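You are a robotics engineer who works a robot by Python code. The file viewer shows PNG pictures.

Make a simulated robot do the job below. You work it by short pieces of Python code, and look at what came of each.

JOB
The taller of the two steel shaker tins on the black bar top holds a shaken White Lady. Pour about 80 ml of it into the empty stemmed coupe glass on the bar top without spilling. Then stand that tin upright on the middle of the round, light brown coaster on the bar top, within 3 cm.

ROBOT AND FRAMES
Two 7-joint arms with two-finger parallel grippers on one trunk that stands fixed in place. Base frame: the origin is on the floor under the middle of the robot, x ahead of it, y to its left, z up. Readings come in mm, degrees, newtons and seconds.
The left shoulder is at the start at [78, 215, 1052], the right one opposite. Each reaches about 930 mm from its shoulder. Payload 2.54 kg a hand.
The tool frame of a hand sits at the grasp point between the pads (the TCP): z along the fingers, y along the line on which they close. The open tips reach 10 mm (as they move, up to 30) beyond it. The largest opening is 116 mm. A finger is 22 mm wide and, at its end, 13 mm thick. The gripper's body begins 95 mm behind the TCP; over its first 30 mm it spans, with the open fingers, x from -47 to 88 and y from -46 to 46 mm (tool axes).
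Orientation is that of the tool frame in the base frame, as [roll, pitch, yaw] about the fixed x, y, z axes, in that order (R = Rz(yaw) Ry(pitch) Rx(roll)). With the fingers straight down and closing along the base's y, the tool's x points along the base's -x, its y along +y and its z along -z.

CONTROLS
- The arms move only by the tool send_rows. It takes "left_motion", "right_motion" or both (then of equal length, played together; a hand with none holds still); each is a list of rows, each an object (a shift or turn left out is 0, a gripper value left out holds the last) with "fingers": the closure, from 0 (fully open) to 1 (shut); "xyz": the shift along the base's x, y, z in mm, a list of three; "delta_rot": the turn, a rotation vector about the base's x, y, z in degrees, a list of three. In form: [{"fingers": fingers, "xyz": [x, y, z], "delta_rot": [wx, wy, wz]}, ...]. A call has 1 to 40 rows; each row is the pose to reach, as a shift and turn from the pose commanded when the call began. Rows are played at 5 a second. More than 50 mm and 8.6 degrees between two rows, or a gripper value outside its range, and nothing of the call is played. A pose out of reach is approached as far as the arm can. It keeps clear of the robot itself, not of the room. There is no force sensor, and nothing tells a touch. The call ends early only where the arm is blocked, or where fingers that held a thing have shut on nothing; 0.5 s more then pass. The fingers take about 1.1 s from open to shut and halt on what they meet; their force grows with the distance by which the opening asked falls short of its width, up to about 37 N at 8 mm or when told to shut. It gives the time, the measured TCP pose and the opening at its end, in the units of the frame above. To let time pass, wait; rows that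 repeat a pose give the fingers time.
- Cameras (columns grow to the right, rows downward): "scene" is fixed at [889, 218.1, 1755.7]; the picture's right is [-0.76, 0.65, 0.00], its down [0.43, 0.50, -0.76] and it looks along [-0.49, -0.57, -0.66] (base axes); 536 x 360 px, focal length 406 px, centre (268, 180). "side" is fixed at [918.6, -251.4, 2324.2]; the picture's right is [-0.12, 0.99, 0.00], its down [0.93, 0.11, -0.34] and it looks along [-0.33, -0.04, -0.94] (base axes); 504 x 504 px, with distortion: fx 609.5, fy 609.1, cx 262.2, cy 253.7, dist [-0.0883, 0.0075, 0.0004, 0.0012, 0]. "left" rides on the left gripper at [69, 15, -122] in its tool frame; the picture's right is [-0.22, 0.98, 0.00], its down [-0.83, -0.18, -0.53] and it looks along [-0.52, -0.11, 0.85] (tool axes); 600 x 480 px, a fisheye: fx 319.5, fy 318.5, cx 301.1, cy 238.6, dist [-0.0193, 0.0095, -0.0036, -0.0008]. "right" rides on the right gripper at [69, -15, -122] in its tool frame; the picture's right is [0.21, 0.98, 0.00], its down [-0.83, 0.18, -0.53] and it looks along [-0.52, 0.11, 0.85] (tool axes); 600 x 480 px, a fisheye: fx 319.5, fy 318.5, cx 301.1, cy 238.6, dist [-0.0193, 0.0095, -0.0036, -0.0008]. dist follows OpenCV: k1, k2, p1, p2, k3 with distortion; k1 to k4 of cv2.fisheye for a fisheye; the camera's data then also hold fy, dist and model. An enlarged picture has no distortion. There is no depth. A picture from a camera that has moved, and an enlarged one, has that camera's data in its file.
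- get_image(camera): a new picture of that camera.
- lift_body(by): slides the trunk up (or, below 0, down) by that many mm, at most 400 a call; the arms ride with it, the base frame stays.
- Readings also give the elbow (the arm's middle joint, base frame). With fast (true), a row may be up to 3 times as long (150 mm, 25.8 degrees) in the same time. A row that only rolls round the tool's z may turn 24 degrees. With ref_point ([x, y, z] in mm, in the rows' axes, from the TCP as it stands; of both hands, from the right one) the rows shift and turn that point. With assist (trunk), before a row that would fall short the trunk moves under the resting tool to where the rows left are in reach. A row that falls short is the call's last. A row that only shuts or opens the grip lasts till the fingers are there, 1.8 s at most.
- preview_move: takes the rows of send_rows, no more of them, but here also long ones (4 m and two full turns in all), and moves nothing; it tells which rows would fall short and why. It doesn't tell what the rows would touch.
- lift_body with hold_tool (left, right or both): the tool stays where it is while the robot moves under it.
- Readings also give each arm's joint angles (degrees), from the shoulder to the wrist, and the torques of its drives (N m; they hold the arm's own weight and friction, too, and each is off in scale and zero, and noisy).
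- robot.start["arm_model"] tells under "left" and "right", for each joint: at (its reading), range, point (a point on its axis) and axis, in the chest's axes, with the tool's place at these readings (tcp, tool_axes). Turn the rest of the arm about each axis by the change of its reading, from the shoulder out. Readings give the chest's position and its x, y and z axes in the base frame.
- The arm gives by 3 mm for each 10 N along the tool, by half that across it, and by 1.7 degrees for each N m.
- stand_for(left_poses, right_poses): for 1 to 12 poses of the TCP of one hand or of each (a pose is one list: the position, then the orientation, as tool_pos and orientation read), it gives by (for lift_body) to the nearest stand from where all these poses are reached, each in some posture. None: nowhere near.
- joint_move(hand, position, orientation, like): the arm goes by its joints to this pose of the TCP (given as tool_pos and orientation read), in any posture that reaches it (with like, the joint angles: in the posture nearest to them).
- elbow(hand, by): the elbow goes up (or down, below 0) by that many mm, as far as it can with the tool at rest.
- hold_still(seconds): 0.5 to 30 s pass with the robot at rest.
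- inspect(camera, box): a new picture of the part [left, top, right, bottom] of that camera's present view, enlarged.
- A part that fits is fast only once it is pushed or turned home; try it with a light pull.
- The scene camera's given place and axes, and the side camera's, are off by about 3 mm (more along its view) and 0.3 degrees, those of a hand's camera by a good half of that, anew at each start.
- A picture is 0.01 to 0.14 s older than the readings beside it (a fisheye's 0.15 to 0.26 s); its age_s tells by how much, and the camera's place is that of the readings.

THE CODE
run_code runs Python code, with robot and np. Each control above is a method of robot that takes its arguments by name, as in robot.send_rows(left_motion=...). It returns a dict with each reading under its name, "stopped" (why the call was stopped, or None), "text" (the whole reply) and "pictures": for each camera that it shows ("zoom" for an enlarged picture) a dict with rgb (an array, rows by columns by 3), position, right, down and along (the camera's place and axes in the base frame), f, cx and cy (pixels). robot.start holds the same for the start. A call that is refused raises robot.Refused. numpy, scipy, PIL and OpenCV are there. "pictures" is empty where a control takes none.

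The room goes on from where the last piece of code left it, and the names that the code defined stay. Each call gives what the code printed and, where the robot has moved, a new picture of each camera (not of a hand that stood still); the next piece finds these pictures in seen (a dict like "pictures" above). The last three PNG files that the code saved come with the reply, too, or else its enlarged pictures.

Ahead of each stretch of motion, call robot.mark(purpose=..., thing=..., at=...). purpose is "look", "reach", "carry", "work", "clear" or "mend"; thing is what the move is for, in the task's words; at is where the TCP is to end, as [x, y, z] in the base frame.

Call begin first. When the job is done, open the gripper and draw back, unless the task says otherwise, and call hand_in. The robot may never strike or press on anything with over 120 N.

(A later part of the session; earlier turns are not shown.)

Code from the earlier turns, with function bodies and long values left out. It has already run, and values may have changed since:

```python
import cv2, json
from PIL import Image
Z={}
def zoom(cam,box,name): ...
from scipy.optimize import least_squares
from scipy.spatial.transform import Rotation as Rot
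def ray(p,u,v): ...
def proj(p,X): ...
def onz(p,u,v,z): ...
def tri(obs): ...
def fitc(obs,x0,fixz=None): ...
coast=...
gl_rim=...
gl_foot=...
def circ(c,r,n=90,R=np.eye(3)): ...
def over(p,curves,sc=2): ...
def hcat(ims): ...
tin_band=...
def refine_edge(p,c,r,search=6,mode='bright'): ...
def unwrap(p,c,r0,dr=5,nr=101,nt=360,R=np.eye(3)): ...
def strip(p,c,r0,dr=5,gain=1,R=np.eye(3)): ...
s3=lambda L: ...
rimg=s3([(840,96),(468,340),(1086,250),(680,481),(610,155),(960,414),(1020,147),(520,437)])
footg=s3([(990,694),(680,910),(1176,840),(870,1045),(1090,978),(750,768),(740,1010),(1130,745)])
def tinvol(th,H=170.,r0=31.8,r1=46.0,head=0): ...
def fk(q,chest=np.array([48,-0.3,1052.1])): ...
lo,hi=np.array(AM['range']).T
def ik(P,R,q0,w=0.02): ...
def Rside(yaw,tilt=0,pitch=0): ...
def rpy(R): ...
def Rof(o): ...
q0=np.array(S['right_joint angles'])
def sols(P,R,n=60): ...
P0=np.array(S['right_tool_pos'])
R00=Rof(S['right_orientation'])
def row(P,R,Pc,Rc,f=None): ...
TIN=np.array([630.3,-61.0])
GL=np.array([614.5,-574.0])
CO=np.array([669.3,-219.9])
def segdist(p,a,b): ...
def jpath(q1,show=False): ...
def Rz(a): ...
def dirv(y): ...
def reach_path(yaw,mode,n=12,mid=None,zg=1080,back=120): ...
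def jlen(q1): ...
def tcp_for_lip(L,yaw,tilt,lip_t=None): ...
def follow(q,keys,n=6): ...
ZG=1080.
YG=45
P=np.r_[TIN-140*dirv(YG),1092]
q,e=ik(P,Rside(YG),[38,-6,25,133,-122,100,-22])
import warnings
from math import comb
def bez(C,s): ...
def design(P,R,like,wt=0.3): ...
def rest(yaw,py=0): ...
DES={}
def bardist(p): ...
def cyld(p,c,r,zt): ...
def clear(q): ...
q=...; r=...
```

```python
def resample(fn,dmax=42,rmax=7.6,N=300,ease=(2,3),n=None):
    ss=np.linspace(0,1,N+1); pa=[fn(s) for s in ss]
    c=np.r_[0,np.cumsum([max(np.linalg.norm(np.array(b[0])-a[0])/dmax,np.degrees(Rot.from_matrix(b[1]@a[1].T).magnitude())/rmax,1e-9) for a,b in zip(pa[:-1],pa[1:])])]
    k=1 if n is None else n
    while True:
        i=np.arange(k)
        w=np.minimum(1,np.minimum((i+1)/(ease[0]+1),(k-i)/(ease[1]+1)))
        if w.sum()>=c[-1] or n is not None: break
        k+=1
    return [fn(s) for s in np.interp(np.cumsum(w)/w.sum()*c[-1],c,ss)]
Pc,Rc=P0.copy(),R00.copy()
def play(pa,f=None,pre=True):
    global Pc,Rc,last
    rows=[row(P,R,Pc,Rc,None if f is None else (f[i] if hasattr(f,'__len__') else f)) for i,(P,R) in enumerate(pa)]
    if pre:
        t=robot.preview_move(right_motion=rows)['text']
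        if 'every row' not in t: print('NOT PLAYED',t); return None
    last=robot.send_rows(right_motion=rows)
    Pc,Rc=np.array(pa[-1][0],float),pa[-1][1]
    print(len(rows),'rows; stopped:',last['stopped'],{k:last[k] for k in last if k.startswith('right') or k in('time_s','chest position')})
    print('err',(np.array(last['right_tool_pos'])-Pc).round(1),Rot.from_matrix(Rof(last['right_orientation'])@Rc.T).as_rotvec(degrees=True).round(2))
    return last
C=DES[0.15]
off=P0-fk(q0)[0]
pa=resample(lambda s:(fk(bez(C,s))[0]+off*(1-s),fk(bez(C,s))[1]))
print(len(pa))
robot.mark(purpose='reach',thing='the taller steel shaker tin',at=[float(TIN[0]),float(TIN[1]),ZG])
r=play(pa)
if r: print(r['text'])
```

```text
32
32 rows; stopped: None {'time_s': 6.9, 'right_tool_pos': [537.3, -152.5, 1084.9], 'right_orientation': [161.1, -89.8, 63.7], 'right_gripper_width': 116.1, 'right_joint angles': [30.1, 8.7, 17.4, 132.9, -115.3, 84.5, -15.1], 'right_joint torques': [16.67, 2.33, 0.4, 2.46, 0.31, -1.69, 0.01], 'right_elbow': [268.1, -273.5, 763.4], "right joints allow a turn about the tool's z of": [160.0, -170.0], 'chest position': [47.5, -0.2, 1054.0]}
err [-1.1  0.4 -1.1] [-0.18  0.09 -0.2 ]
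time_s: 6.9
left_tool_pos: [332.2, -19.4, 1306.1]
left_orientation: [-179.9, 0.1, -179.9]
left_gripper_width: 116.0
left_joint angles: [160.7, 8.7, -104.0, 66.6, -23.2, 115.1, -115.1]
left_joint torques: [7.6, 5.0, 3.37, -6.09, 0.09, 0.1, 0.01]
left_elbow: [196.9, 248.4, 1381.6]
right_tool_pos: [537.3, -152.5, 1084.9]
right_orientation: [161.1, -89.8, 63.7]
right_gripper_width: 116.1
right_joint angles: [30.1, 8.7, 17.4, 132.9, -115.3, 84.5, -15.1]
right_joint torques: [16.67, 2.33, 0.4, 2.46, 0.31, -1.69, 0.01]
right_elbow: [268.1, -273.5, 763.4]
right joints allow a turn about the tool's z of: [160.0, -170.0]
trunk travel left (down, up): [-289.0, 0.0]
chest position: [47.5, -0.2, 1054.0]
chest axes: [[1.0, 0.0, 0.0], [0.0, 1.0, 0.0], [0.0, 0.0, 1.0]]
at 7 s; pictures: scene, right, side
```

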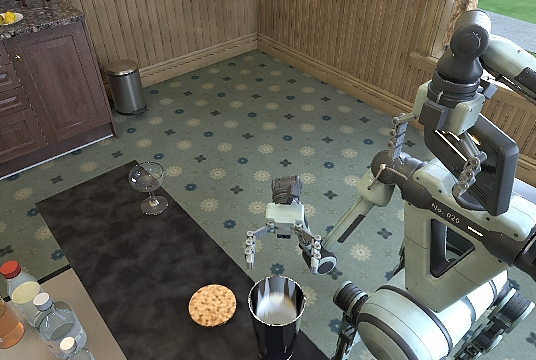

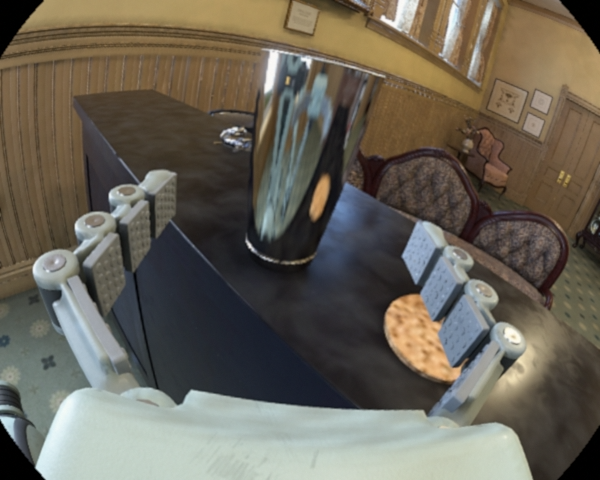

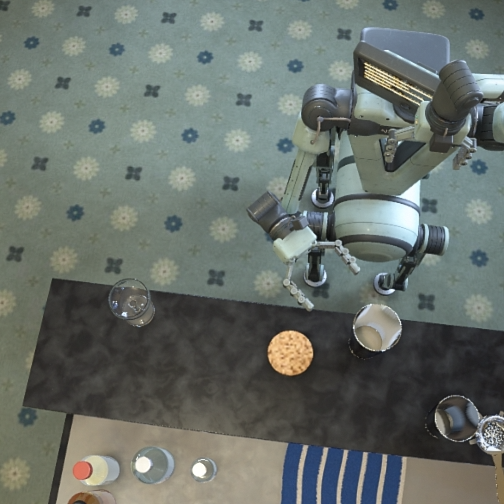

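```python
p=zoom('right',[200,35,440,275],'r_tin')
print(p['position'])
cs=[circ([*TIN,1160.6],47),circ([*TIN,998],33.5),circ([*TIN,988],33),circ([*TIN,1080],40)]
Image.fromarray(over(p,cs)).save('o1.png')
p=zoom('right',[370,280,480,390],'r_co')
Image.fromarray(over(p,[circ([*CO,994.5],49.5),circ([*CO,988],49.5)])).save('o2.png')
p=zoom('side',[250,200,420,370],'si_pre')
Pm=np.array(last['right_tool_pos']);Rm=Rof(last['right_orientation'])
Image.fromarray(over(p,[np.array([Pm+Rm@np.array([11,sg*58,z]) for z in range(-60,150,5)]) for sg in (1,-1)])).save('si_pre.png')
Image.fromarray(over(Z['r_tin'],cs)).save('o1.png')
```

```text
r_tin (600, 600, 3) {'position': array([ 440.6, -229.1, 1154. ]), 'right': array([ 0.6892, -0.6914,  0.2167]), 'down': array([-0.2501, -0.5076, -0.8245]), 'along': array([ 0.68  ,  0.5142, -0.5228]), 'f': 635.0, 'cx': 246.3, 'cy': 520.4, 'age_s': 0.24}
[ 440.6 -229.1 1154. ]
r_co (600, 600, 3) {'position': array([ 440.6, -229.1, 1154. ]), 'right': array([ 0.6892, -0.6914,  0.2167]), 'down': array([-0.2501, -0.5076, -0.8245]), 'along': array([ 0.68  ,  0.5142, -0.5228]), 'f': 1259.8, 'cx': -278.2, 'cy': -156.7, 'age_s': 0.24}
si_pre (504, 504, 3) {'position': array([ 918.6, -251.4, 2324.2]), 'right': array([-0.1207,  0.9927,  0.    ]), 'down': array([ 0.9349,  0.1137, -0.3363]), 'along': array([-0.3338, -0.0406, -0.9418]), 'f': 1792.0, 'cx': 36.1, 'cy': 158.8, 'age_s': 0.131}
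at 7 s; pictures: o2.png, si_pre.png, o1.png
```

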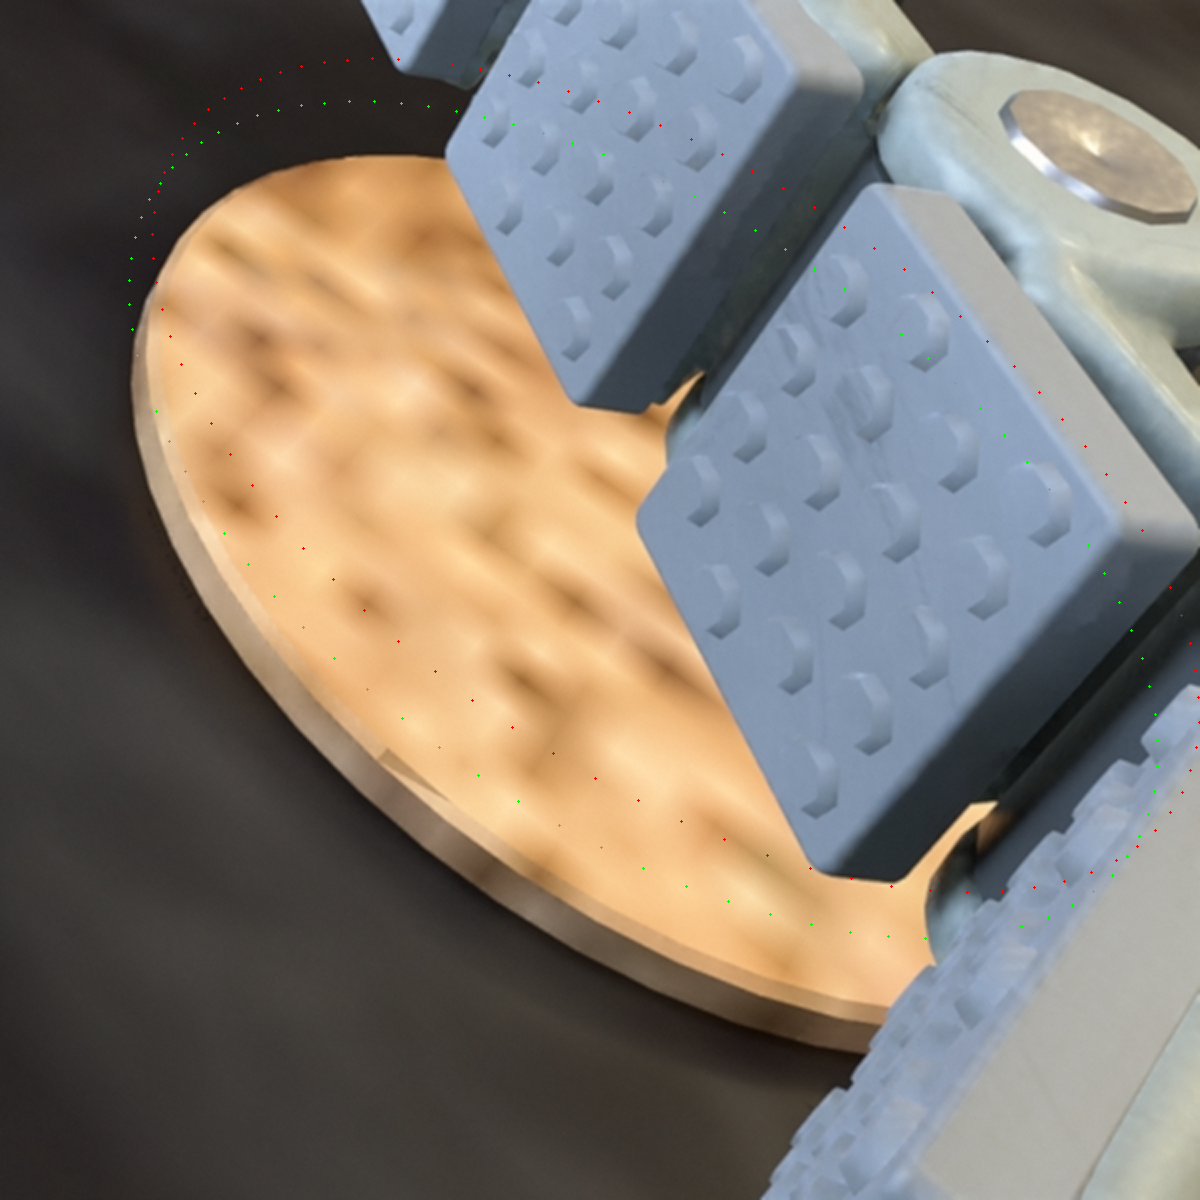

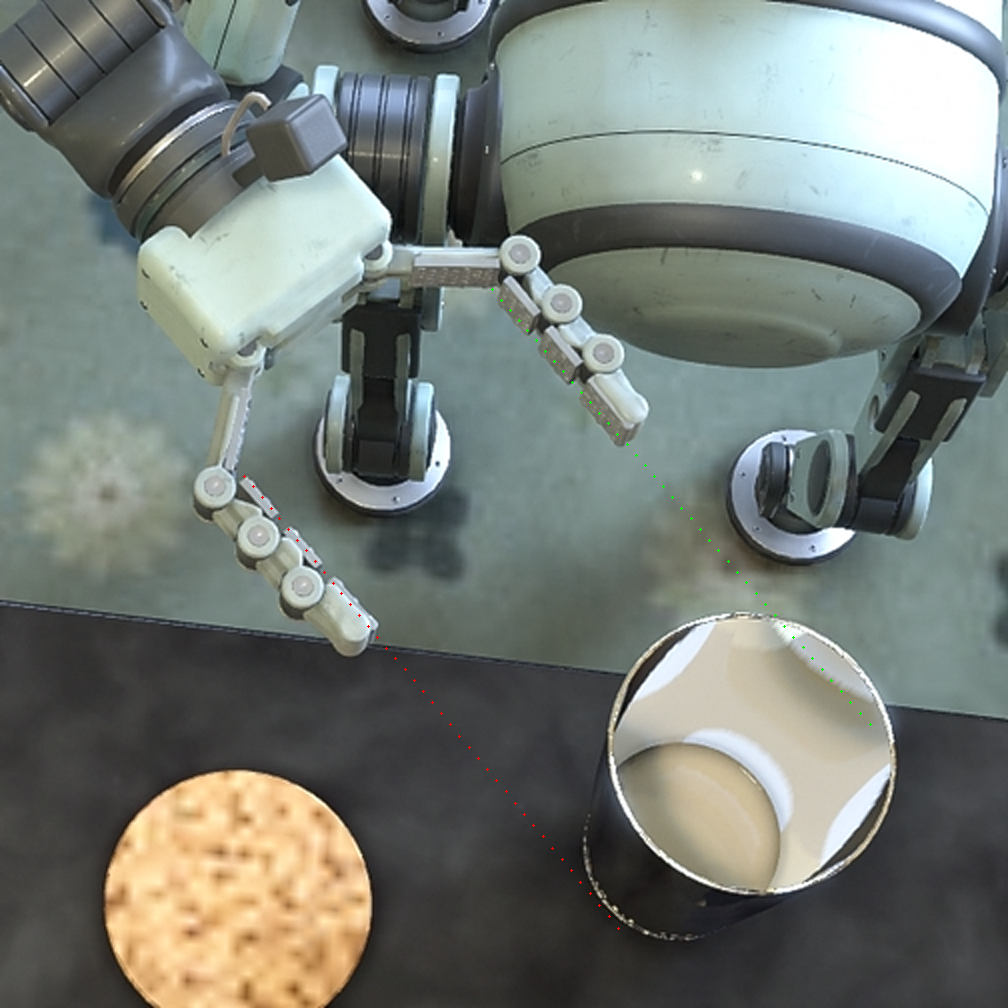

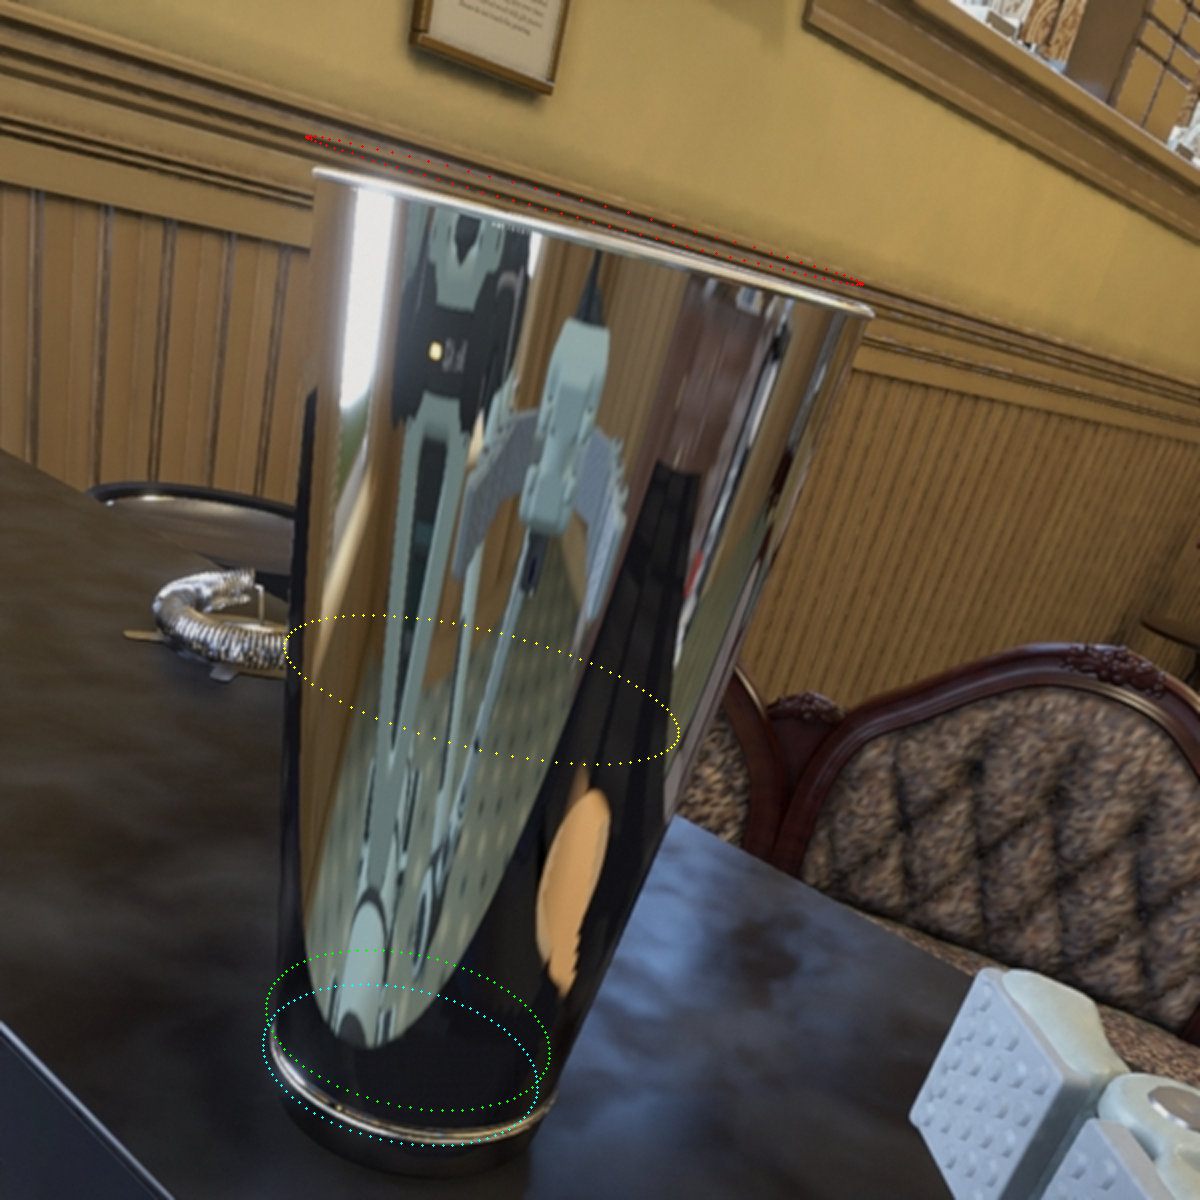

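```python
old=Z['r_tin']['rgb'].copy()
p=zoom('right',[200,35,440,275],'r_tin')
print('shift',cv2.phaseCorrelate(old.mean(2),p['rgb'].mean(2)))
s2=lambda L:[(a/2,b/2) for a,b in L]
CAMOF=lambda n:{'si':'side','sc':'scene','l':'left','r':'right'}[n.split('_')[0]]
CAMS=['side','scene','left','right']
def corr(p,e):
    B=np.array([p['right'],p['down'],p['along']]).T
    B2=B@Rot.from_rotvec(e[3:],degrees=True).as_matrix()
    q=dict(p);q['position']=p['position']+B@e[:3];q['right'],q['down'],q['along']=B2.T
    return q
OBS=[('si_tin','rim',s3([(780,267),(347,690),(1244,720),(860,1146),(420,930),(1135,1020),(600,1087),(1000,332),(440,405)])),
('sc_tin','rim',[(256,59),(156,147),(357,148),(256,235),(186,84),(327,86),(186,210),(327,211)]),
('l_tin','rim',[(151,411),(412,402),(280,328),(282,493),(200,347),(360,342),(200,475),(370,469)]),
('r_tin','rim',s2([(316,173),(872,314),(600,243),(450,205),(750,282)])),
('l_tin','band',tin_band['l_tin']),('sc_tin','band',tin_band['sc_tin']),('si_tin','band',s3([(265,985),(300,1125),(400,1245),(560,1293),(680,1270)])),
('r_tin','band',s2([(272,1045),(300,1085),(370,1127),(450,1141),(520,1130),(552,1100)])),
('r_tin','base',s2([(300,1125),(370,1166),(440,1177),(500,1168)])),('l_tin','base',[(262,46),(225,58),(300,55)]),
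('si_coaster','co',coast['si_coaster']),('sc_coaster','co',coast['sc_coaster']),
('r_co','co',s2([(400,155),(260,180),(175,248),(146,380),(190,535),(380,763),(600,925),(860,1022)])),
('si_glass','grim',[(220,86),(88,210),(337,200),(205,325),(126,122),(299,118),(121,292),(299,289)]),('sc_glass6','grim',rimg),('r_glass','grim',gl_rim['r_glass']),
('si_glass','gfoot',gl_foot['si_glass']),('sc_glass6','gfoot',footg),('r_glass','gfoot',gl_foot['r_glass'])]
def circs(x):
    tx,ty,zb,H,rr,hb,rb,cx,cy,hc,rc,gx,gy,hg,rg,rf=x[:16]
    return dict(rim=([tx,ty,zb+H],rr),band=([tx,ty,zb+hb],rb),base=([tx,ty,zb+0.5],rb-0.8),co=([cx,cy,zb+hc],rc),grim=([gx,gy,zb+hg],rg),gfoot=([gx,gy,zb+1],rf))
def cdist(p,c,r,pts,R=np.eye(3)):
    uv=proj(p,circ(c,r,120,R));a=uv;b=np.roll(uv,-1,0);pts=np.array(pts,float)
    d=b-a;t=np.clip(((pts[:,None]-a)*d).sum(2)/(d*d).sum(1),0,1)
    e=pts[:,None]-a-t[...,None]*d;n=np.linalg.norm(e,axis=2);i=n.argmin(1);k=np.arange(len(pts))
    return n[k,i]*np.sign(e[k,i,0]*d[i,1]-e[k,i,1]*d[i,0])
sig=np.array([[2.5,2.5,4,.25,.25,.25]]*2+[[1.5,1.5,2.5,.18,.18,.18]]*2)
def fba(x):
    E=x[16:].reshape(4,6);cc=circs(x);res=[(E/sig).ravel(),[(x[9]-4.5)/0.7]]
    for n,k,pts in OBS:
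        res.append(cdist(corr(Z[n],E[CAMS.index(CAMOF(n))]),*cc[k],pts)/1.5)
    return np.concatenate(res)
x0=np.r_[630,-61,983,172,47,10,33.5,669,-220,4.5,49.5,614,-574,113,42,36.5,np.zeros(24)]
sol=least_squares(fba,x0,loss='soft_l1')
sd=np.sqrt(np.diag(np.linalg.inv(sol.jac.T@sol.jac)))
for n,a,b in zip('tx,ty,zb,H,rr,hb,rb,cx,cy,hc,rc,gx,gy,hg,rg,rf'.split(','),sol.x,sd): print(n,round(a,1),round(b,1),end=' | ')
E=sol.x[16:].reshape(4,6);print('\n',E.round(2),np.std(sol.fun))
```

```text
r_tin (600, 600, 3) {'position': array([ 440.6, -229.1, 1154. ]), 'right': array([ 0.6892, -0.6914,  0.2167]), 'down': array([-0.2501, -0.5076, -0.8245]), 'along': array([ 0.68  ,  0.5142, -0.5228]), 'f': 635.0, 'cx': 246.3, 'cy': 520.4, 'age_s': 0.24}
shift ((-0.001067697900850817, 0.00038809814452633873), 0.9650054581541505)
tx 632.8 1.5 | ty -63.7 1.1 | zb 980.9 1.7 | H 175.2 0.9 | rr 46.8 0.2 | hb 11.1 0.6 | rb 33.8 0.3 | cx 670.4 1.7 | cy -224.3 0.8 | hc 2.6 0.7 | rc 50.0 0.2 | gx 616.8 1.9 | gy -577.0 1.0 | hg 114.4 0.6 | rg 42.0 0.2 | rf 36.7 0.3 | 
 [[-1.08  0.01 -3.52 -0.11 -0.17  0.07]
 [-2.3   1.21  1.65 -0.16  0.03  0.05]
 [-1.7  -0.83 -0.66  0.14 -0.11  0.07]
 [ 0.85 -1.11  2.13 -0.05  0.03  0.01]] 0.7817784909261007
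at 7 s; pictures: r_tin.png
```

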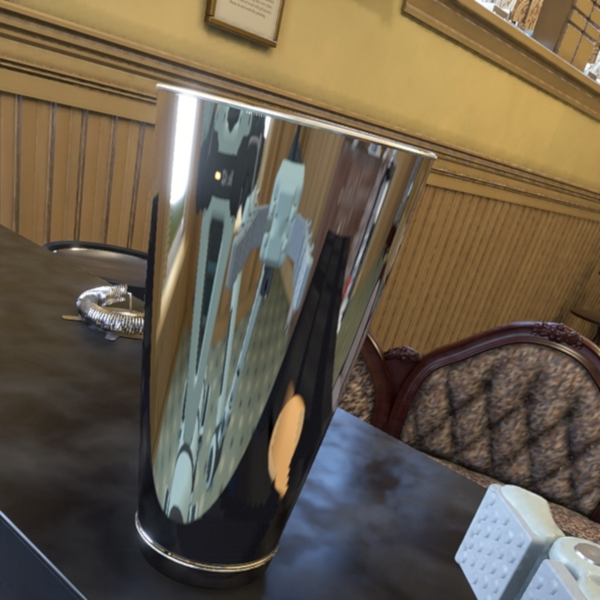

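```python
TIN=sol.x[0:2].copy();CO=sol.x[7:9].copy();GL=sol.x[11:13].copy();ZB=980.7;ZR=1095.3
ZG=1075.
Pg=np.r_[TIN+2*dirv(45),ZG]
A=Pc.copy()
pa=resample(lambda s:(bez([A,np.r_[(A[:2]+Pg[:2])/2,ZG],Pg],s),Rside(45)),dmax=30,ease=(1,3))
robot.mark(purpose='reach',thing='the taller steel shaker tin',at=[float(x) for x in Pg])
r=play(pa+[pa[-1]],f=[0]*len(pa)+[1])
p=zoom('side',[300,255,420,375],'si_g')
p=zoom('scene',[215,235,345,360],'sc_g')
```

```text
8 rows; stopped: None {'time_s': 10.2, 'right_tool_pos': [633.8, -62.4, 1073.2], 'right_orientation': [110.3, -89.6, 114.5], 'right_gripper_width': 84.0, 'right_joint angles': [35.5, 0.1, 2.2, 117.9, -130.5, 73.0, -21.0], 'right_joint torques': [20.91, -0.46, 0.9, 3.31, 0.35, -1.74, 0.02], 'right_elbow': [299.5, -216.4, 778.8], "right joints allow a turn about the tool's z of": [80.0, -240.0], 'chest position': [47.8, -0.7, 1052.3]}
err [-0.4 -0.1 -1.8] [-0.36 -0.17 -0.2 ]
si_g (504, 504, 3) {'position': array([ 918.6, -251.4, 2324.2]), 'right': array([-0.1207,  0.9927,  0.    ]), 'down': array([ 0.9349,  0.1137, -0.3363]), 'along': array([-0.3338, -0.0406, -0.9418]), 'f': 2531.5, 'cx': -157.1, 'cy': -5.0, 'age_s': 0.113}
sc_g (360, 536, 3) {'position': array([ 889. ,  218.1, 1755.7]), 'right': array([-0.7614,  0.6483,  0.    ]), 'down': array([ 0.4251,  0.4992, -0.755 ]), 'along': array([-0.4895, -0.5749, -0.6557]), 'f': 1170.7, 'cx': 233.4, 'cy': -158.4, 'age_s': 0.116}
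at 10 s; pictures: scene, right, side, si_g.png, sc_g.png
```

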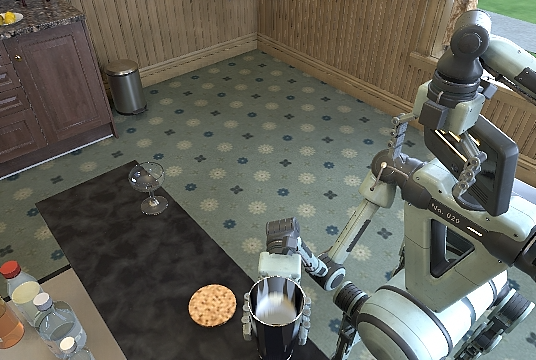

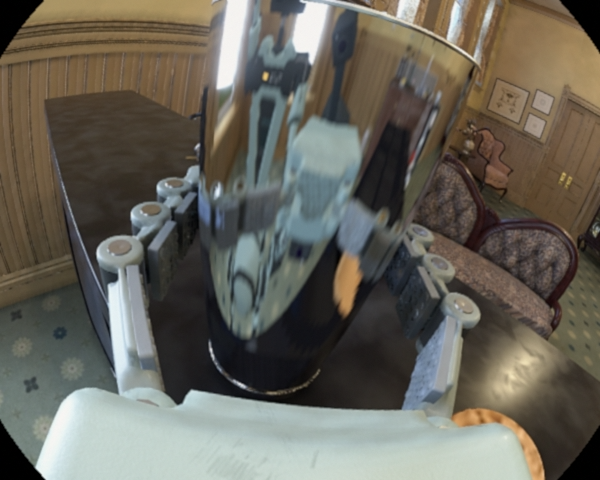

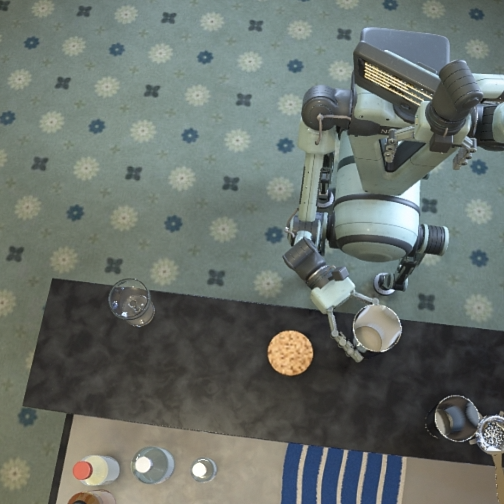

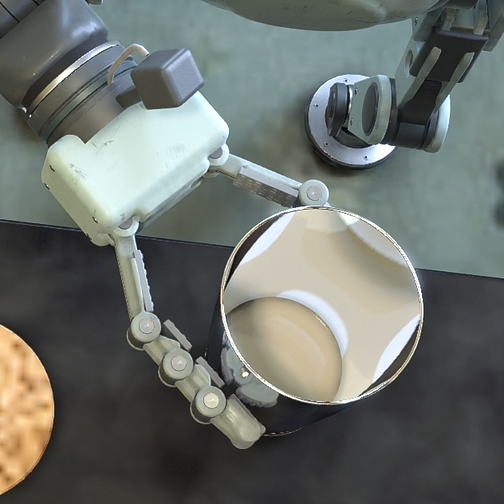

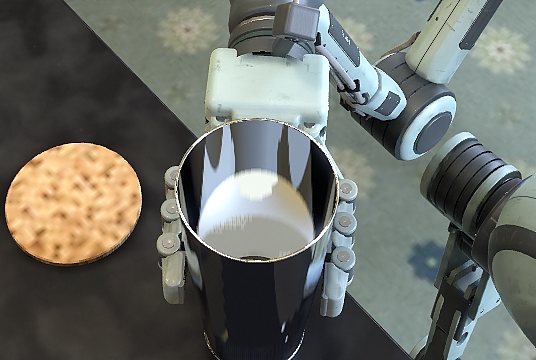

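```python
def ZC(n): return corr(Z[n],E[CAMS.index(CAMOF(n))])
Pgm=np.array(last['right_tool_pos']);Rgm=Rof(last['right_orientation'])
grip_img=seen['right']['rgb'].copy()
zoom('right',[180,0,500,420],'r_g')
def axd(p,u,v,c):
    o,d=ray(p,u,v);t=((c-o[:2])@d[:2])/(d[:2]@d[:2]);X=o+t*d
    return round(X[2]-ZB,1),round(np.linalg.norm(X[:2]-c),1)
p=ZC('r_tin')
print([axd(p,u,v,TIN) for u,v in s2([(314,190),(308,300),(298,480),(290,620),(281,800),(274,1010)])])
print([axd(p,u,v,TIN) for u,v in s2([(868,325),(820,450),(737,665),(676,815),(610,975),(560,1090)])])
# liquid edge in first side picture
p=ZC('si_tin')
lp=s3([(366,751),(420,708),(480,683),(565,670),(660,685),(740,727),(810,790),(862,870),(886,970),(880,1060),(850,1132)])
for z in range(1010,1026,2):
    d=[np.linalg.norm(onz(p,u,v,z)[:2]-TIN) for u,v in lp];print(z-ZB,np.mean(d).round(2),np.std(d).round(2))
print('rim resid',cdist(p,[*TIN,1156.1],46.8,OBS[0][2]).round(1))
cs=[circ([*TIN,1156.1],46.8),circ([*TIN,992],33.8),circ([*TIN,1018],34.6)]
Image.fromarray(hcat([over(ZC(k),cs) for k in ['si_g','r_g']])).save('o1.png')
Image.fromarray(over(ZC('r_tin'),[circ([*TIN,ZB+h],32.5+(46.8-32.5)*h/175) for h in (0,30,60,90,120,150,175)])).save('o2.png')
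```

```text
r_g (600, 600, 3) {'position': array([ 537.2, -136.6, 1141.4]), 'right': array([ 0.6883, -0.6912,  0.2202]), 'down': array([-0.247 , -0.5087, -0.8248]), 'along': array([ 0.6821,  0.5134, -0.5208]), 'f': 309.5, 'cx': 229.1, 'cy': 360.8, 'age_s': 0.222}
[(np.float64(172.9), np.float64(47.1)), (np.float64(157.6), np.float64(45.9)), (np.float64(129.4), np.float64(43.8)), (np.float64(104.6), np.float64(41.9)), (np.float64(67.9), np.float64(38.9)), (np.float64(16.7), np.float64(33.9))]
[(np.float64(174.4), np.float64(46.8)), (np.float64(154.9), np.float64(45.7)), (np.float64(116.4), np.float64(43.5)), (np.float64(84.7), np.float64(41.2)), (np.float64(45.4), np.float64(38.1)), (np.float64(12.6), np.float64(34.9))]
29.299999999999955 36.23 0.35
31.299999999999955 35.85 0.23
33.299999999999955 35.47 0.18
35.299999999999955 35.1 0.25
37.299999999999955 34.73 0.39
39.299999999999955 34.37 0.54
41.299999999999955 34.01 0.71
43.299999999999955 33.65 0.87
rim resid [-0.6 -0.  -0.5 -0.1 -0.9 -1.4  1.1  0.3 -3. ]
at 10 s; pictures: r_g.png, o2.png
```

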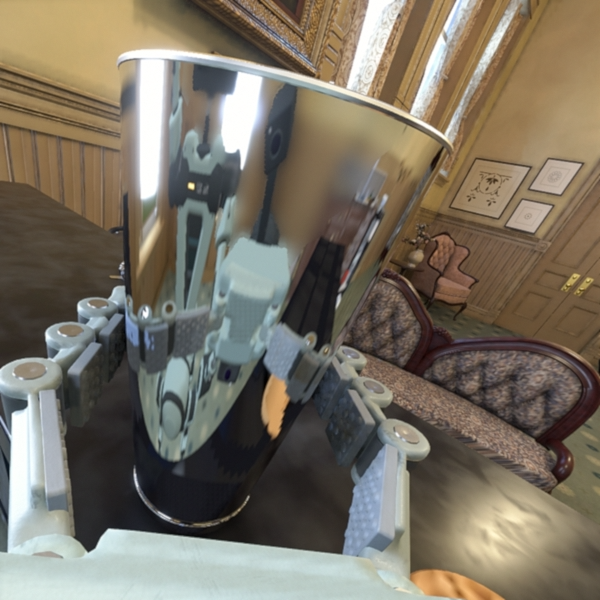

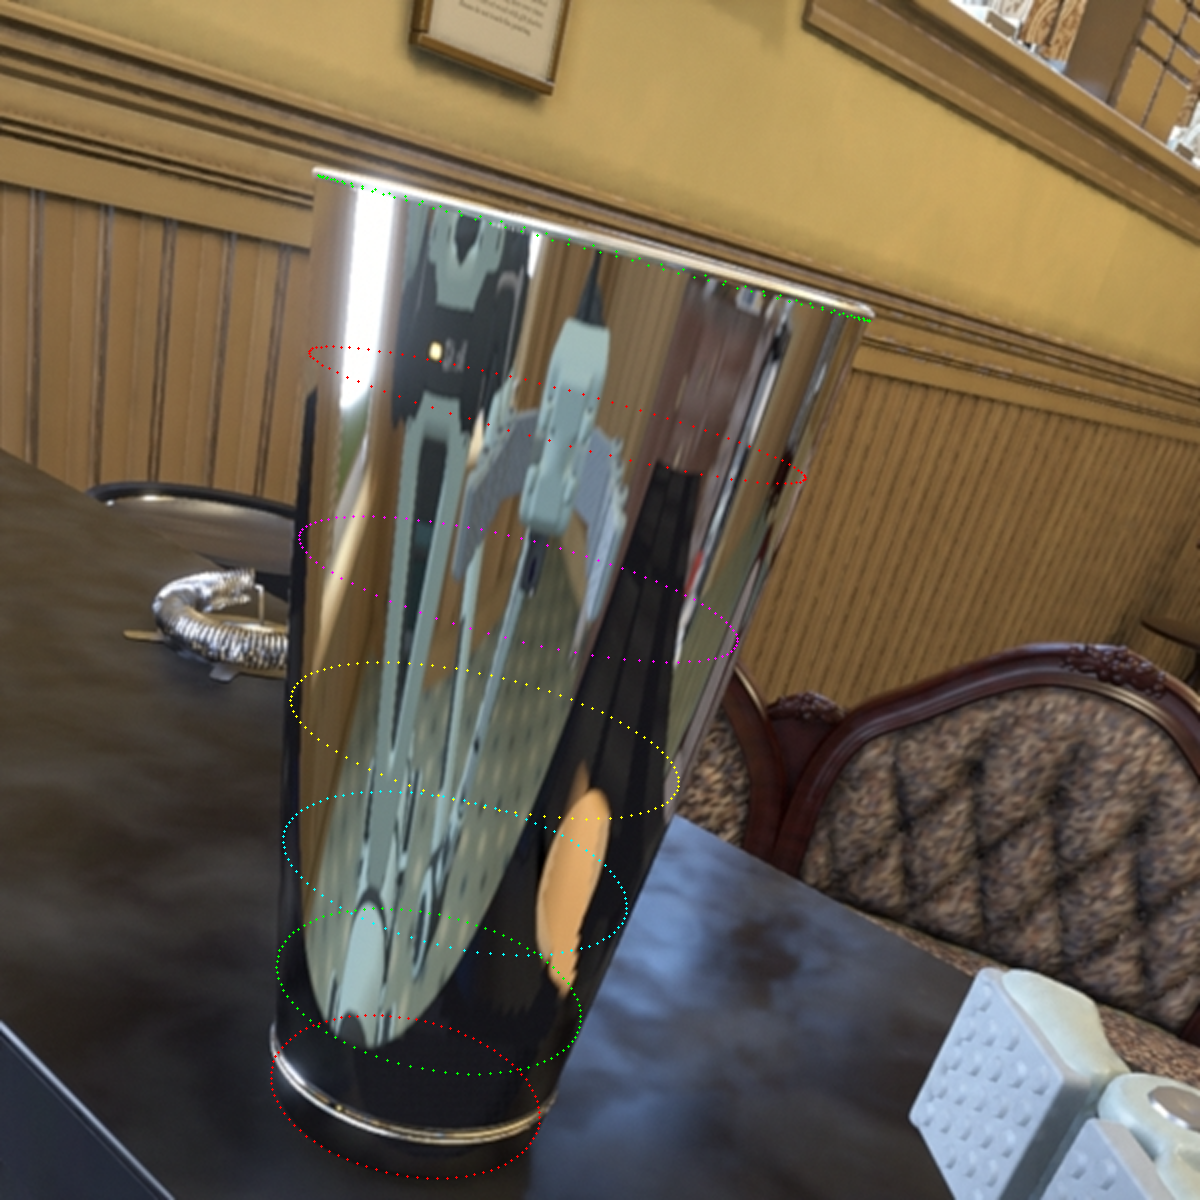

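```python
from scipy.interpolate import PchipInterpolator
HH=np.array([0,15,45,68,85,105,130,155,175.4]);RO=np.array([32.8,34.4,37.5,39.4,40.8,42.3,44.1,45.8,47.1])
def tinvol(th,hb=4,head=0):
    H=175.4;h=np.linspace(hb,H,600); r=np.interp(h,HH,RO)-0.9
    t=np.radians(th);x0=r[-1]-((H-h)*np.cos(t)+head)/np.sin(t)
    a=np.clip(x0/r,-1,1);A=r*r*(np.arccos(a)-a*np.sqrt(1-a*a))
    return np.trapezoid(A,h)/1000
def tinlevelvol(l,hb=4):
    h=np.linspace(hb,l,200);return np.trapezoid(np.pi*(np.interp(h,HH,RO)-0.9)**2,h)/1000
for hb in (2,4,7,10): print(hb,round(tinlevelvol(33.5,hb)),[(t,round(tinvol(t,hb))) for t in range(74,86)])
RIMT=Rgm.T@(np.r_[TIN,1156.1]-Pgm);AXT=Rgm.T@np.array([0,0,1.]);print(RIMT,AXT)
LIPT=RIMT+np.array([0,-46.5,0])
ang=np.linspace(0,2*np.pi,36,endpoint=False)
tinpts=np.vstack([RIMT+np.c_[np.full(36,h-175.4),np.interp(h,HH,RO)*np.cos(ang),np.interp(h,HH,RO)*np.sin(ang)] for h in np.linspace(0,175.4,25)])
g3=lambda a,b,c:np.array(np.meshgrid(a,b,c)).reshape(3,-1).T
handpts=np.vstack([g3([-17,0,17],[-66,-55,-42,42,55,66],np.linspace(-55,28,8)),g3(np.linspace(-50,90,8),np.linspace(-50,50,6),np.linspace(-240,-92,8))])
def cyl(pts,c,r,zt): return np.hypot(np.maximum(0,np.linalg.norm(pts[:,:2]-c,axis=1)-r),np.maximum(0,pts[:,2]-zt)).min()
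def report(pa):
    for P,R in pa:
        t=P+tinpts@R.T;h=P+handpts@R.T
        print(np.round(P),'tilt',round(np.degrees(np.arccos(np.clip(R[2,0],-1,1)))),'lip',(P+R@LIPT).round(0),'tin-glass',round(cyl(t,GL,44.5,ZR+1)),'hand-glass',round(cyl(h,GL,44.5,ZR+1)),'over bar',round(t[:,2].min()-ZB))
def lipat(t):
    return np.r_[GL+np.array([0,-10]),ZR+np.interp(t,[60,68,76,85],[42,28,19,16])]
def pourpose(t): return tcp_for_lip(lipat(t),0,t,LIPT)
Pe,Re=pourpose(68)
K=np.array([[0,*Pc,45,0],[0.1,Pc[0],Pc[1]-8,1112,44,0],[0.3,630,-190,1185,34,0],[0.55,623,-420,1228,15,8],[0.72,620,-560,1226,5,28],[0.87,618.6,-648,1185,0,50],[1,*Pe,0,68]])
sp=PchipInterpolator(K[:,0],K[:,1:])
carry=resample(lambda s:(sp(s)[:3],Rside(*sp(s)[3:])),dmax=34,rmax=5,ease=(3,4))
print(len(carry));report(carry)
print(robot.preview_move(right_motion=[row(P,R,Pc,Rc) for P,R in carry+[pourpose(76),pourpose(85)]])['text'])
```

```text
2 113 [(74, 157), (75, 138), (76, 120), (77, 103), (78, 87), (79, 71), (80, 56), (81, 43), (82, 30), (83, 19), (84, 10), (85, 3)]
4 106 [(74, 153), (75, 135), (76, 118), (77, 101), (78, 85), (79, 69), (80, 55), (81, 42), (82, 29), (83, 19), (84, 10), (85, 3)]
7 97 [(74, 148), (75, 130), (76, 113), (77, 97), (78, 82), (79, 67), (80, 53), (81, 40), (82, 28), (83, 18), (84, 9), (85, 3)]
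10 86 [(74, 142), (75, 126), (76, 109), (77, 94), (78, 79), (79, 64), (80, 51), (81, 39), (82, 27), (83, 18), (84, 9), (85, 3)]
[82.89275761  0.74987179 -1.79704717] [ 0.99997563  0.00654765 -0.00242205]
29
[ 634.  -63. 1083.] tilt 0 lip [ 601.  -32. 1166.] tin-glass 425 hand-glass 286 over bar 10
[ 634.  -66. 1100.] tilt 0 lip [ 601.  -35. 1183.] tin-glass 423 hand-glass 285 over bar 26
[ 634.  -77. 1122.] tilt 0 lip [ 601.  -45. 1205.] tin-glass 414 hand-glass 279 over bar 49
[ 633. -102. 1144.] tilt 0 lip [ 602.  -69. 1227.] tin-glass 390 hand-glass 264 over bar 70
[ 632. -131. 1160.] tilt 0 lip [ 602.  -97. 1243.] tin-glass 362 hand-glass 248 over bar 87
[ 631. -162. 1174.] tilt 0 lip [ 602. -126. 1257.] tin-glass 333 hand-glass 234 over bar 101
[ 630. -193. 1186.] tilt 0 lip [ 603. -156. 1269.] tin-glass 303 hand-glass 221 over bar 113
[ 629. -225. 1196.] tilt 0 lip [ 603. -186. 1278.] tin-glass 272 hand-glass 207 over bar 122
[ 628. -257. 1204.] tilt 1 lip [ 604. -217. 1286.] tin-glass 240 hand-glass 190 over bar 130
[ 627. -290. 1212.] tilt 2 lip [ 604. -247. 1293.] tin-glass 207 hand-glass 172 over bar 137
[ 626. -323. 1218.] tilt 3 lip [ 605. -277. 1298.] tin-glass 174 hand-glass 153 over bar 143
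[ 625. -356. 1223.] tilt 5 lip [ 605. -307. 1302.] tin-glass 141 hand-glass 134 over bar 148
[ 624. -389. 1227.] tilt 6 lip [ 606. -338. 1304.] tin-glass 109 hand-glass 118 over bar 151
[ 623. -423. 1228.] tilt 8 lip [ 607. -368. 1304.] tin-glass 78 hand-glass 106 over bar 151
[ 622. -456. 1228.] tilt 11 lip [ 607. -397. 1300.] tin-glass 54 hand-glass 101 over bar 150
[ 621. -488. 1228.] tilt 15 lip [ 608. -423. 1295.] tin-glass 46 hand-glass 100 over bar 149
[ 621. -516. 1227.] tilt 20 lip [ 609. -446. 1289.] tin-glass 36 hand-glass 95 over bar 149
[ 620. -542. 1227.] tilt 25 lip [ 610. -466. 1283.] tin-glass 33 hand-glass 87 over bar 148
[ 620. -566. 1226.] tilt 29 lip [ 612. -486. 1276.] tin-glass 33 hand-glass 78 over bar 148
[ 619. -589. 1220.] tilt 34 lip [ 613. -505. 1264.] tin-glass 29 hand-glass 71 over bar 145
[ 619. -610. 1211.] tilt 39 lip [ 615. -522. 1248.] tin-glass 31 hand-glass 61 over bar 138
[ 619. -628. 1201.] tilt 43 lip [ 616. -538. 1229.] tin-glass 42 hand-glass 47 over bar 131
[ 619. -644. 1189.] tilt 48 lip [ 617. -551. 1210.] tin-glass 47 hand-glass 32 over bar 123
[ 619. -656. 1177.] tilt 53 lip [ 617. -562. 1190.] tin-glass 46 hand-glass 20 over bar 116
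[ 619. -667. 1164.] tilt 58 lip [ 617. -572. 1169.] tin-glass 41 hand-glass 16 over bar 108
[ 619. -674. 1153.] tilt 62 lip [ 617. -579. 1152.] tin-glass 33 hand-glass 9 over bar 101
[ 619. -678. 1144.] tilt 65 lip [ 617. -584. 1138.] tin-glass 24 hand-glass 14 over bar 95
[ 619. -680. 1138.] tilt 67 lip [ 617. -586. 1128.] tin-glass 18 hand-glass 18 over bar 92
[ 619. -681. 1135.] tilt 68 lip [ 617. -587. 1123.] tin-glass 15 hand-glass 19 over bar 90
every row is in reach
at 10 s; pictures: scene, side
```

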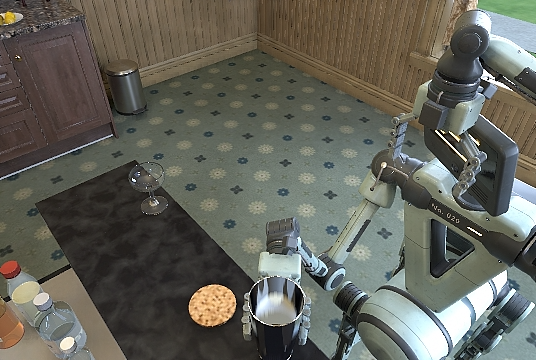

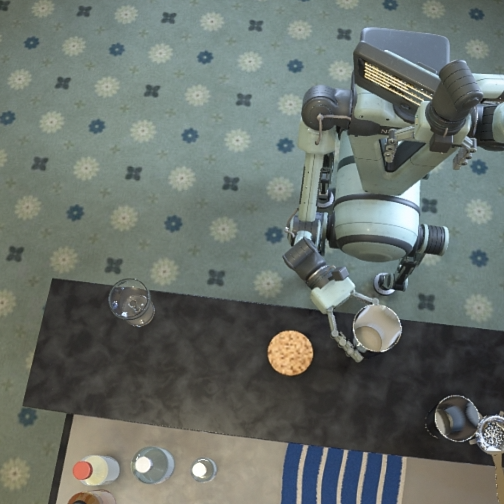

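```python
def lipat(t):
    return np.r_[GL+np.array([0,-12]),ZR+np.interp(t,[64,70,76,85],[42,28,20,17])]
Pe,Re=pourpose(64)
K=np.array([[0,*Pc,45,0],[0.1,Pc[0],Pc[1]-8,1112,44,0],[0.3,630,-190,1190,34,0],[0.55,623,-420,1238,15,8],[0.72,620,-565,1236,5,28],[0.87,618.6,-662,1204,0,48],[1,*Pe,0,64]])
sp=PchipInterpolator(K[:,0],K[:,1:])
carry=resample(lambda s:(sp(s)[:3],Rside(*sp(s)[3:])),dmax=34,rmax=5,ease=(3,4))
def minclear(pa): return min(cyl(P+tinpts@R.T,GL,44.5,ZR+1) for P,R in pa),min(cyl(P+handpts@R.T,GL,44.5,ZR+1) for P,R in pa)
mc=minclear(carry);print(mc)
if min(mc)>20:
    robot.mark(purpose='carry',thing='the taller shaker tin, to the coupe glass',at=[float(x) for x in Pe])
    r=play(carry)
    zoom('side',[30,235,175,350],'si_p0')
    zoom('scene',[95,105,200,220],'sc_p0')
    zoom('right',[180,0,500,420],'r_p0')
```

```text
(np.float64(25.12032601584187), np.float64(17.096203104574435))
at 10 s; pictures: none, as the robot has not moved
```

```python
def lipat(t):
    return np.r_[GL+np.array([0,np.interp(t,[64,74],[-18,-11])]),ZR+np.interp(t,[64,70,76,85],[46,29,20,17])]
Pe,Re=pourpose(64)
K[-1]=[1,*Pe,0,64];K[-2]=[0.87,618.6,-666,1206,0,48]
sp=PchipInterpolator(K[:,0],K[:,1:])
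carry=resample(lambda s:(sp(s)[:3],Rside(*sp(s)[3:])),dmax=34,rmax=5,ease=(3,4))
mc=minclear(carry);print(mc,minclear([pourpose(t) for t in range(64,86)]))
if min(mc)>20:
    robot.mark(purpose='carry',thing='the taller shaker tin, to the coupe glass',at=[float(x) for x in Pe])
    r=play(carry)
    zoom('side',[30,235,175,350],'si_p0')
    zoom('scene',[95,105,200,220],'sc_p0')
    zoom('right',[180,0,500,420],'r_p0')
```

```text
(np.float64(31.124993618655783), np.float64(23.330790882444955)) (np.float64(12.141778338634376), np.float64(24.09055266735217))
28 rows; stopped: None {'time_s': 16.3, 'right_tool_pos': [619.9, -688.9, 1145.0], 'right_orientation': [89.7, -26.2, 90.1], 'right_gripper_width': 84.0, 'right_joint angles': [46.6, 47.4, 36.2, 75.0, -116.1, 68.9, -102.1], 'right_joint torques': [20.54, 15.37, 1.8, 5.11, 0.89, -1.9, -0.02], 'right_elbow': [255.2, -482.8, 909.7], "right joints allow a turn about the tool's z of": [300.0, -70.0], 'chest position': [48.8, -0.4, 1052.1]}
err [ 1.3  0.7 -1.1] [ 0.2  -0.27 -0.03]
si_p0 (504, 504, 3) {'position': array([ 918.6, -251.4, 2324.2]), 'right': array([-0.1207,  0.9927,  0.    ]), 'down': array([ 0.9349,  0.1137, -0.3363]), 'along': array([-0.3338, -0.0406, -0.9418]), 'f': 2066.2, 'cx': 800.3, 'cy': 118.2, 'age_s': 0.136}
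sc_p0 (360, 536, 3) {'position': array([ 889. ,  218.1, 1755.7]), 'right': array([-0.7614,  0.6483,  0.    ]), 'down': array([ 0.4251,  0.4992, -0.755 ]), 'along': array([-0.4895, -0.5749, -0.6557]), 'f': 1272.5, 'cx': 645.2, 'cy': 234.8, 'age_s': 0.139}
r_p0 (600, 600, 3) {'position': array([ 498.3, -621. , 1159.5]), 'right': array([-0.0039, -0.238 ,  0.9712]), 'down': array([-0.5324, -0.8217, -0.2036]), 'along': array([ 0.8465, -0.5178, -0.1235]), 'f': 309.5, 'cx': 229.1, 'cy': 360.8, 'age_s': 0.245}
at 16 s; pictures: scene, right, side, si_p0.png, sc_p0.png, r_p0.png
```

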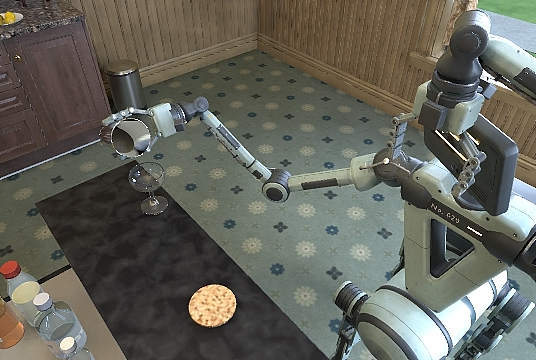

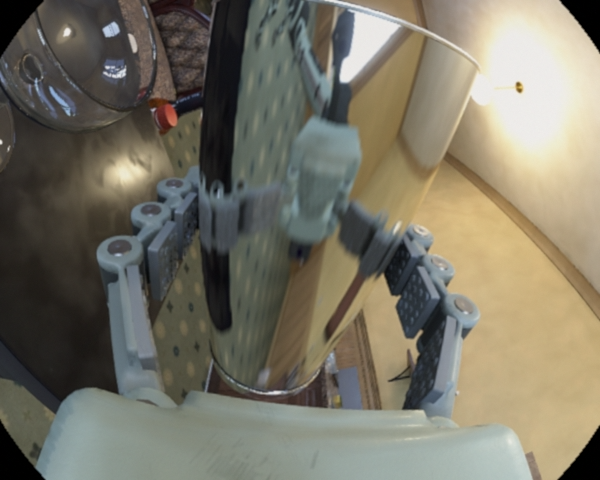

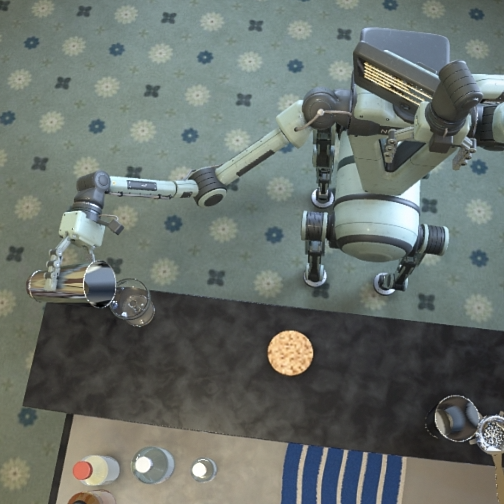

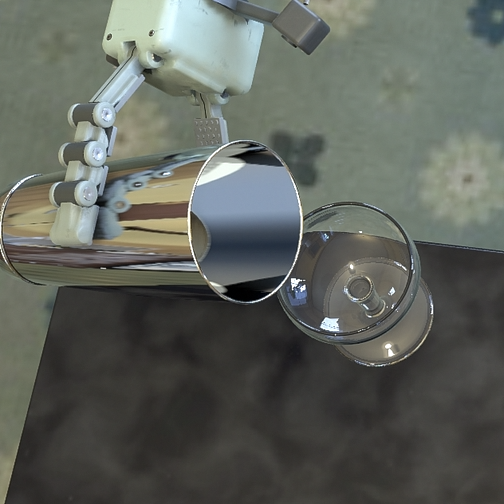

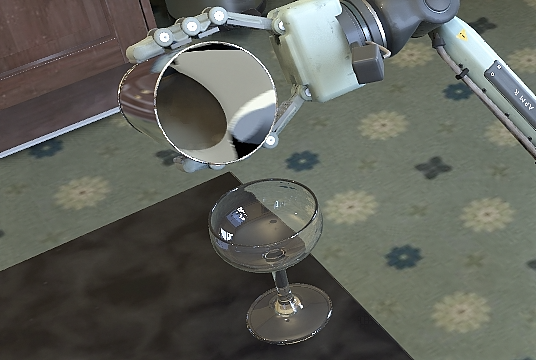

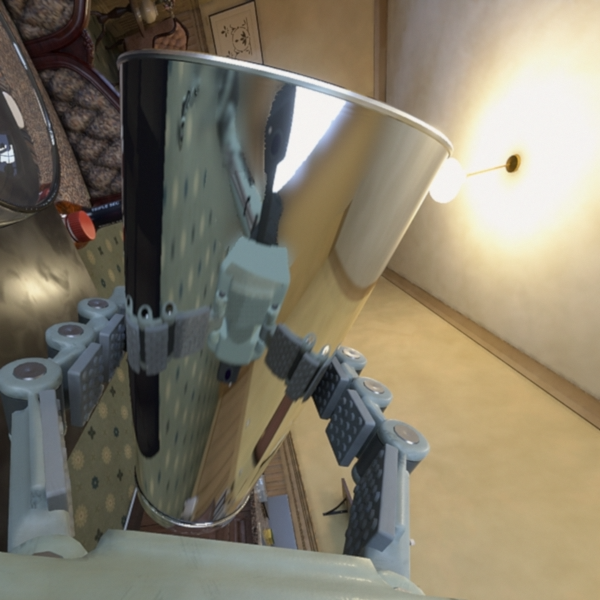

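```python
def tincirc(h,r=None,L=None):
    L=last if L is None else L
    Pm=np.array(L['right_tool_pos']);Rm=Rof(L['right_orientation'])
    r=np.interp(h,HH,RO) if r is None else r
    a=np.linspace(0,2*np.pi,90,endpoint=False)
    return Pm+(RIMT+AXT*(h-175.4)+np.c_[0*a,r*np.cos(a),r*np.sin(a)])@Rm.T
cs=[tincirc(175.4,46.8),tincirc(11,33.8),circ([*GL,ZR],42),circ([*GL,ZB+1],36.7)]
zoom('right',[0,0,220,200],'r_gl2')
Image.fromarray(over(ZC('r_gl2'),cs)).save('r_gl2.png')
Image.fromarray(over(ZC('si_p0'),cs)).save('o1.png')
Image.fromarray(over(ZC('sc_p0'),cs)).save('o2.png')
```

```text
r_gl2 (600, 600, 3) {'position': array([ 498.3, -621. , 1159.5]), 'right': array([-0.0039, -0.238 ,  0.9712]), 'down': array([-0.5324, -0.8217, -0.2036]), 'along': array([ 0.8465, -0.5178, -0.1235]), 'f': 297.1, 'cx': 636.8, 'cy': 636.8, 'age_s': 0.245}
at 16 s; pictures: r_gl2.png, o1.png, o2.png
```

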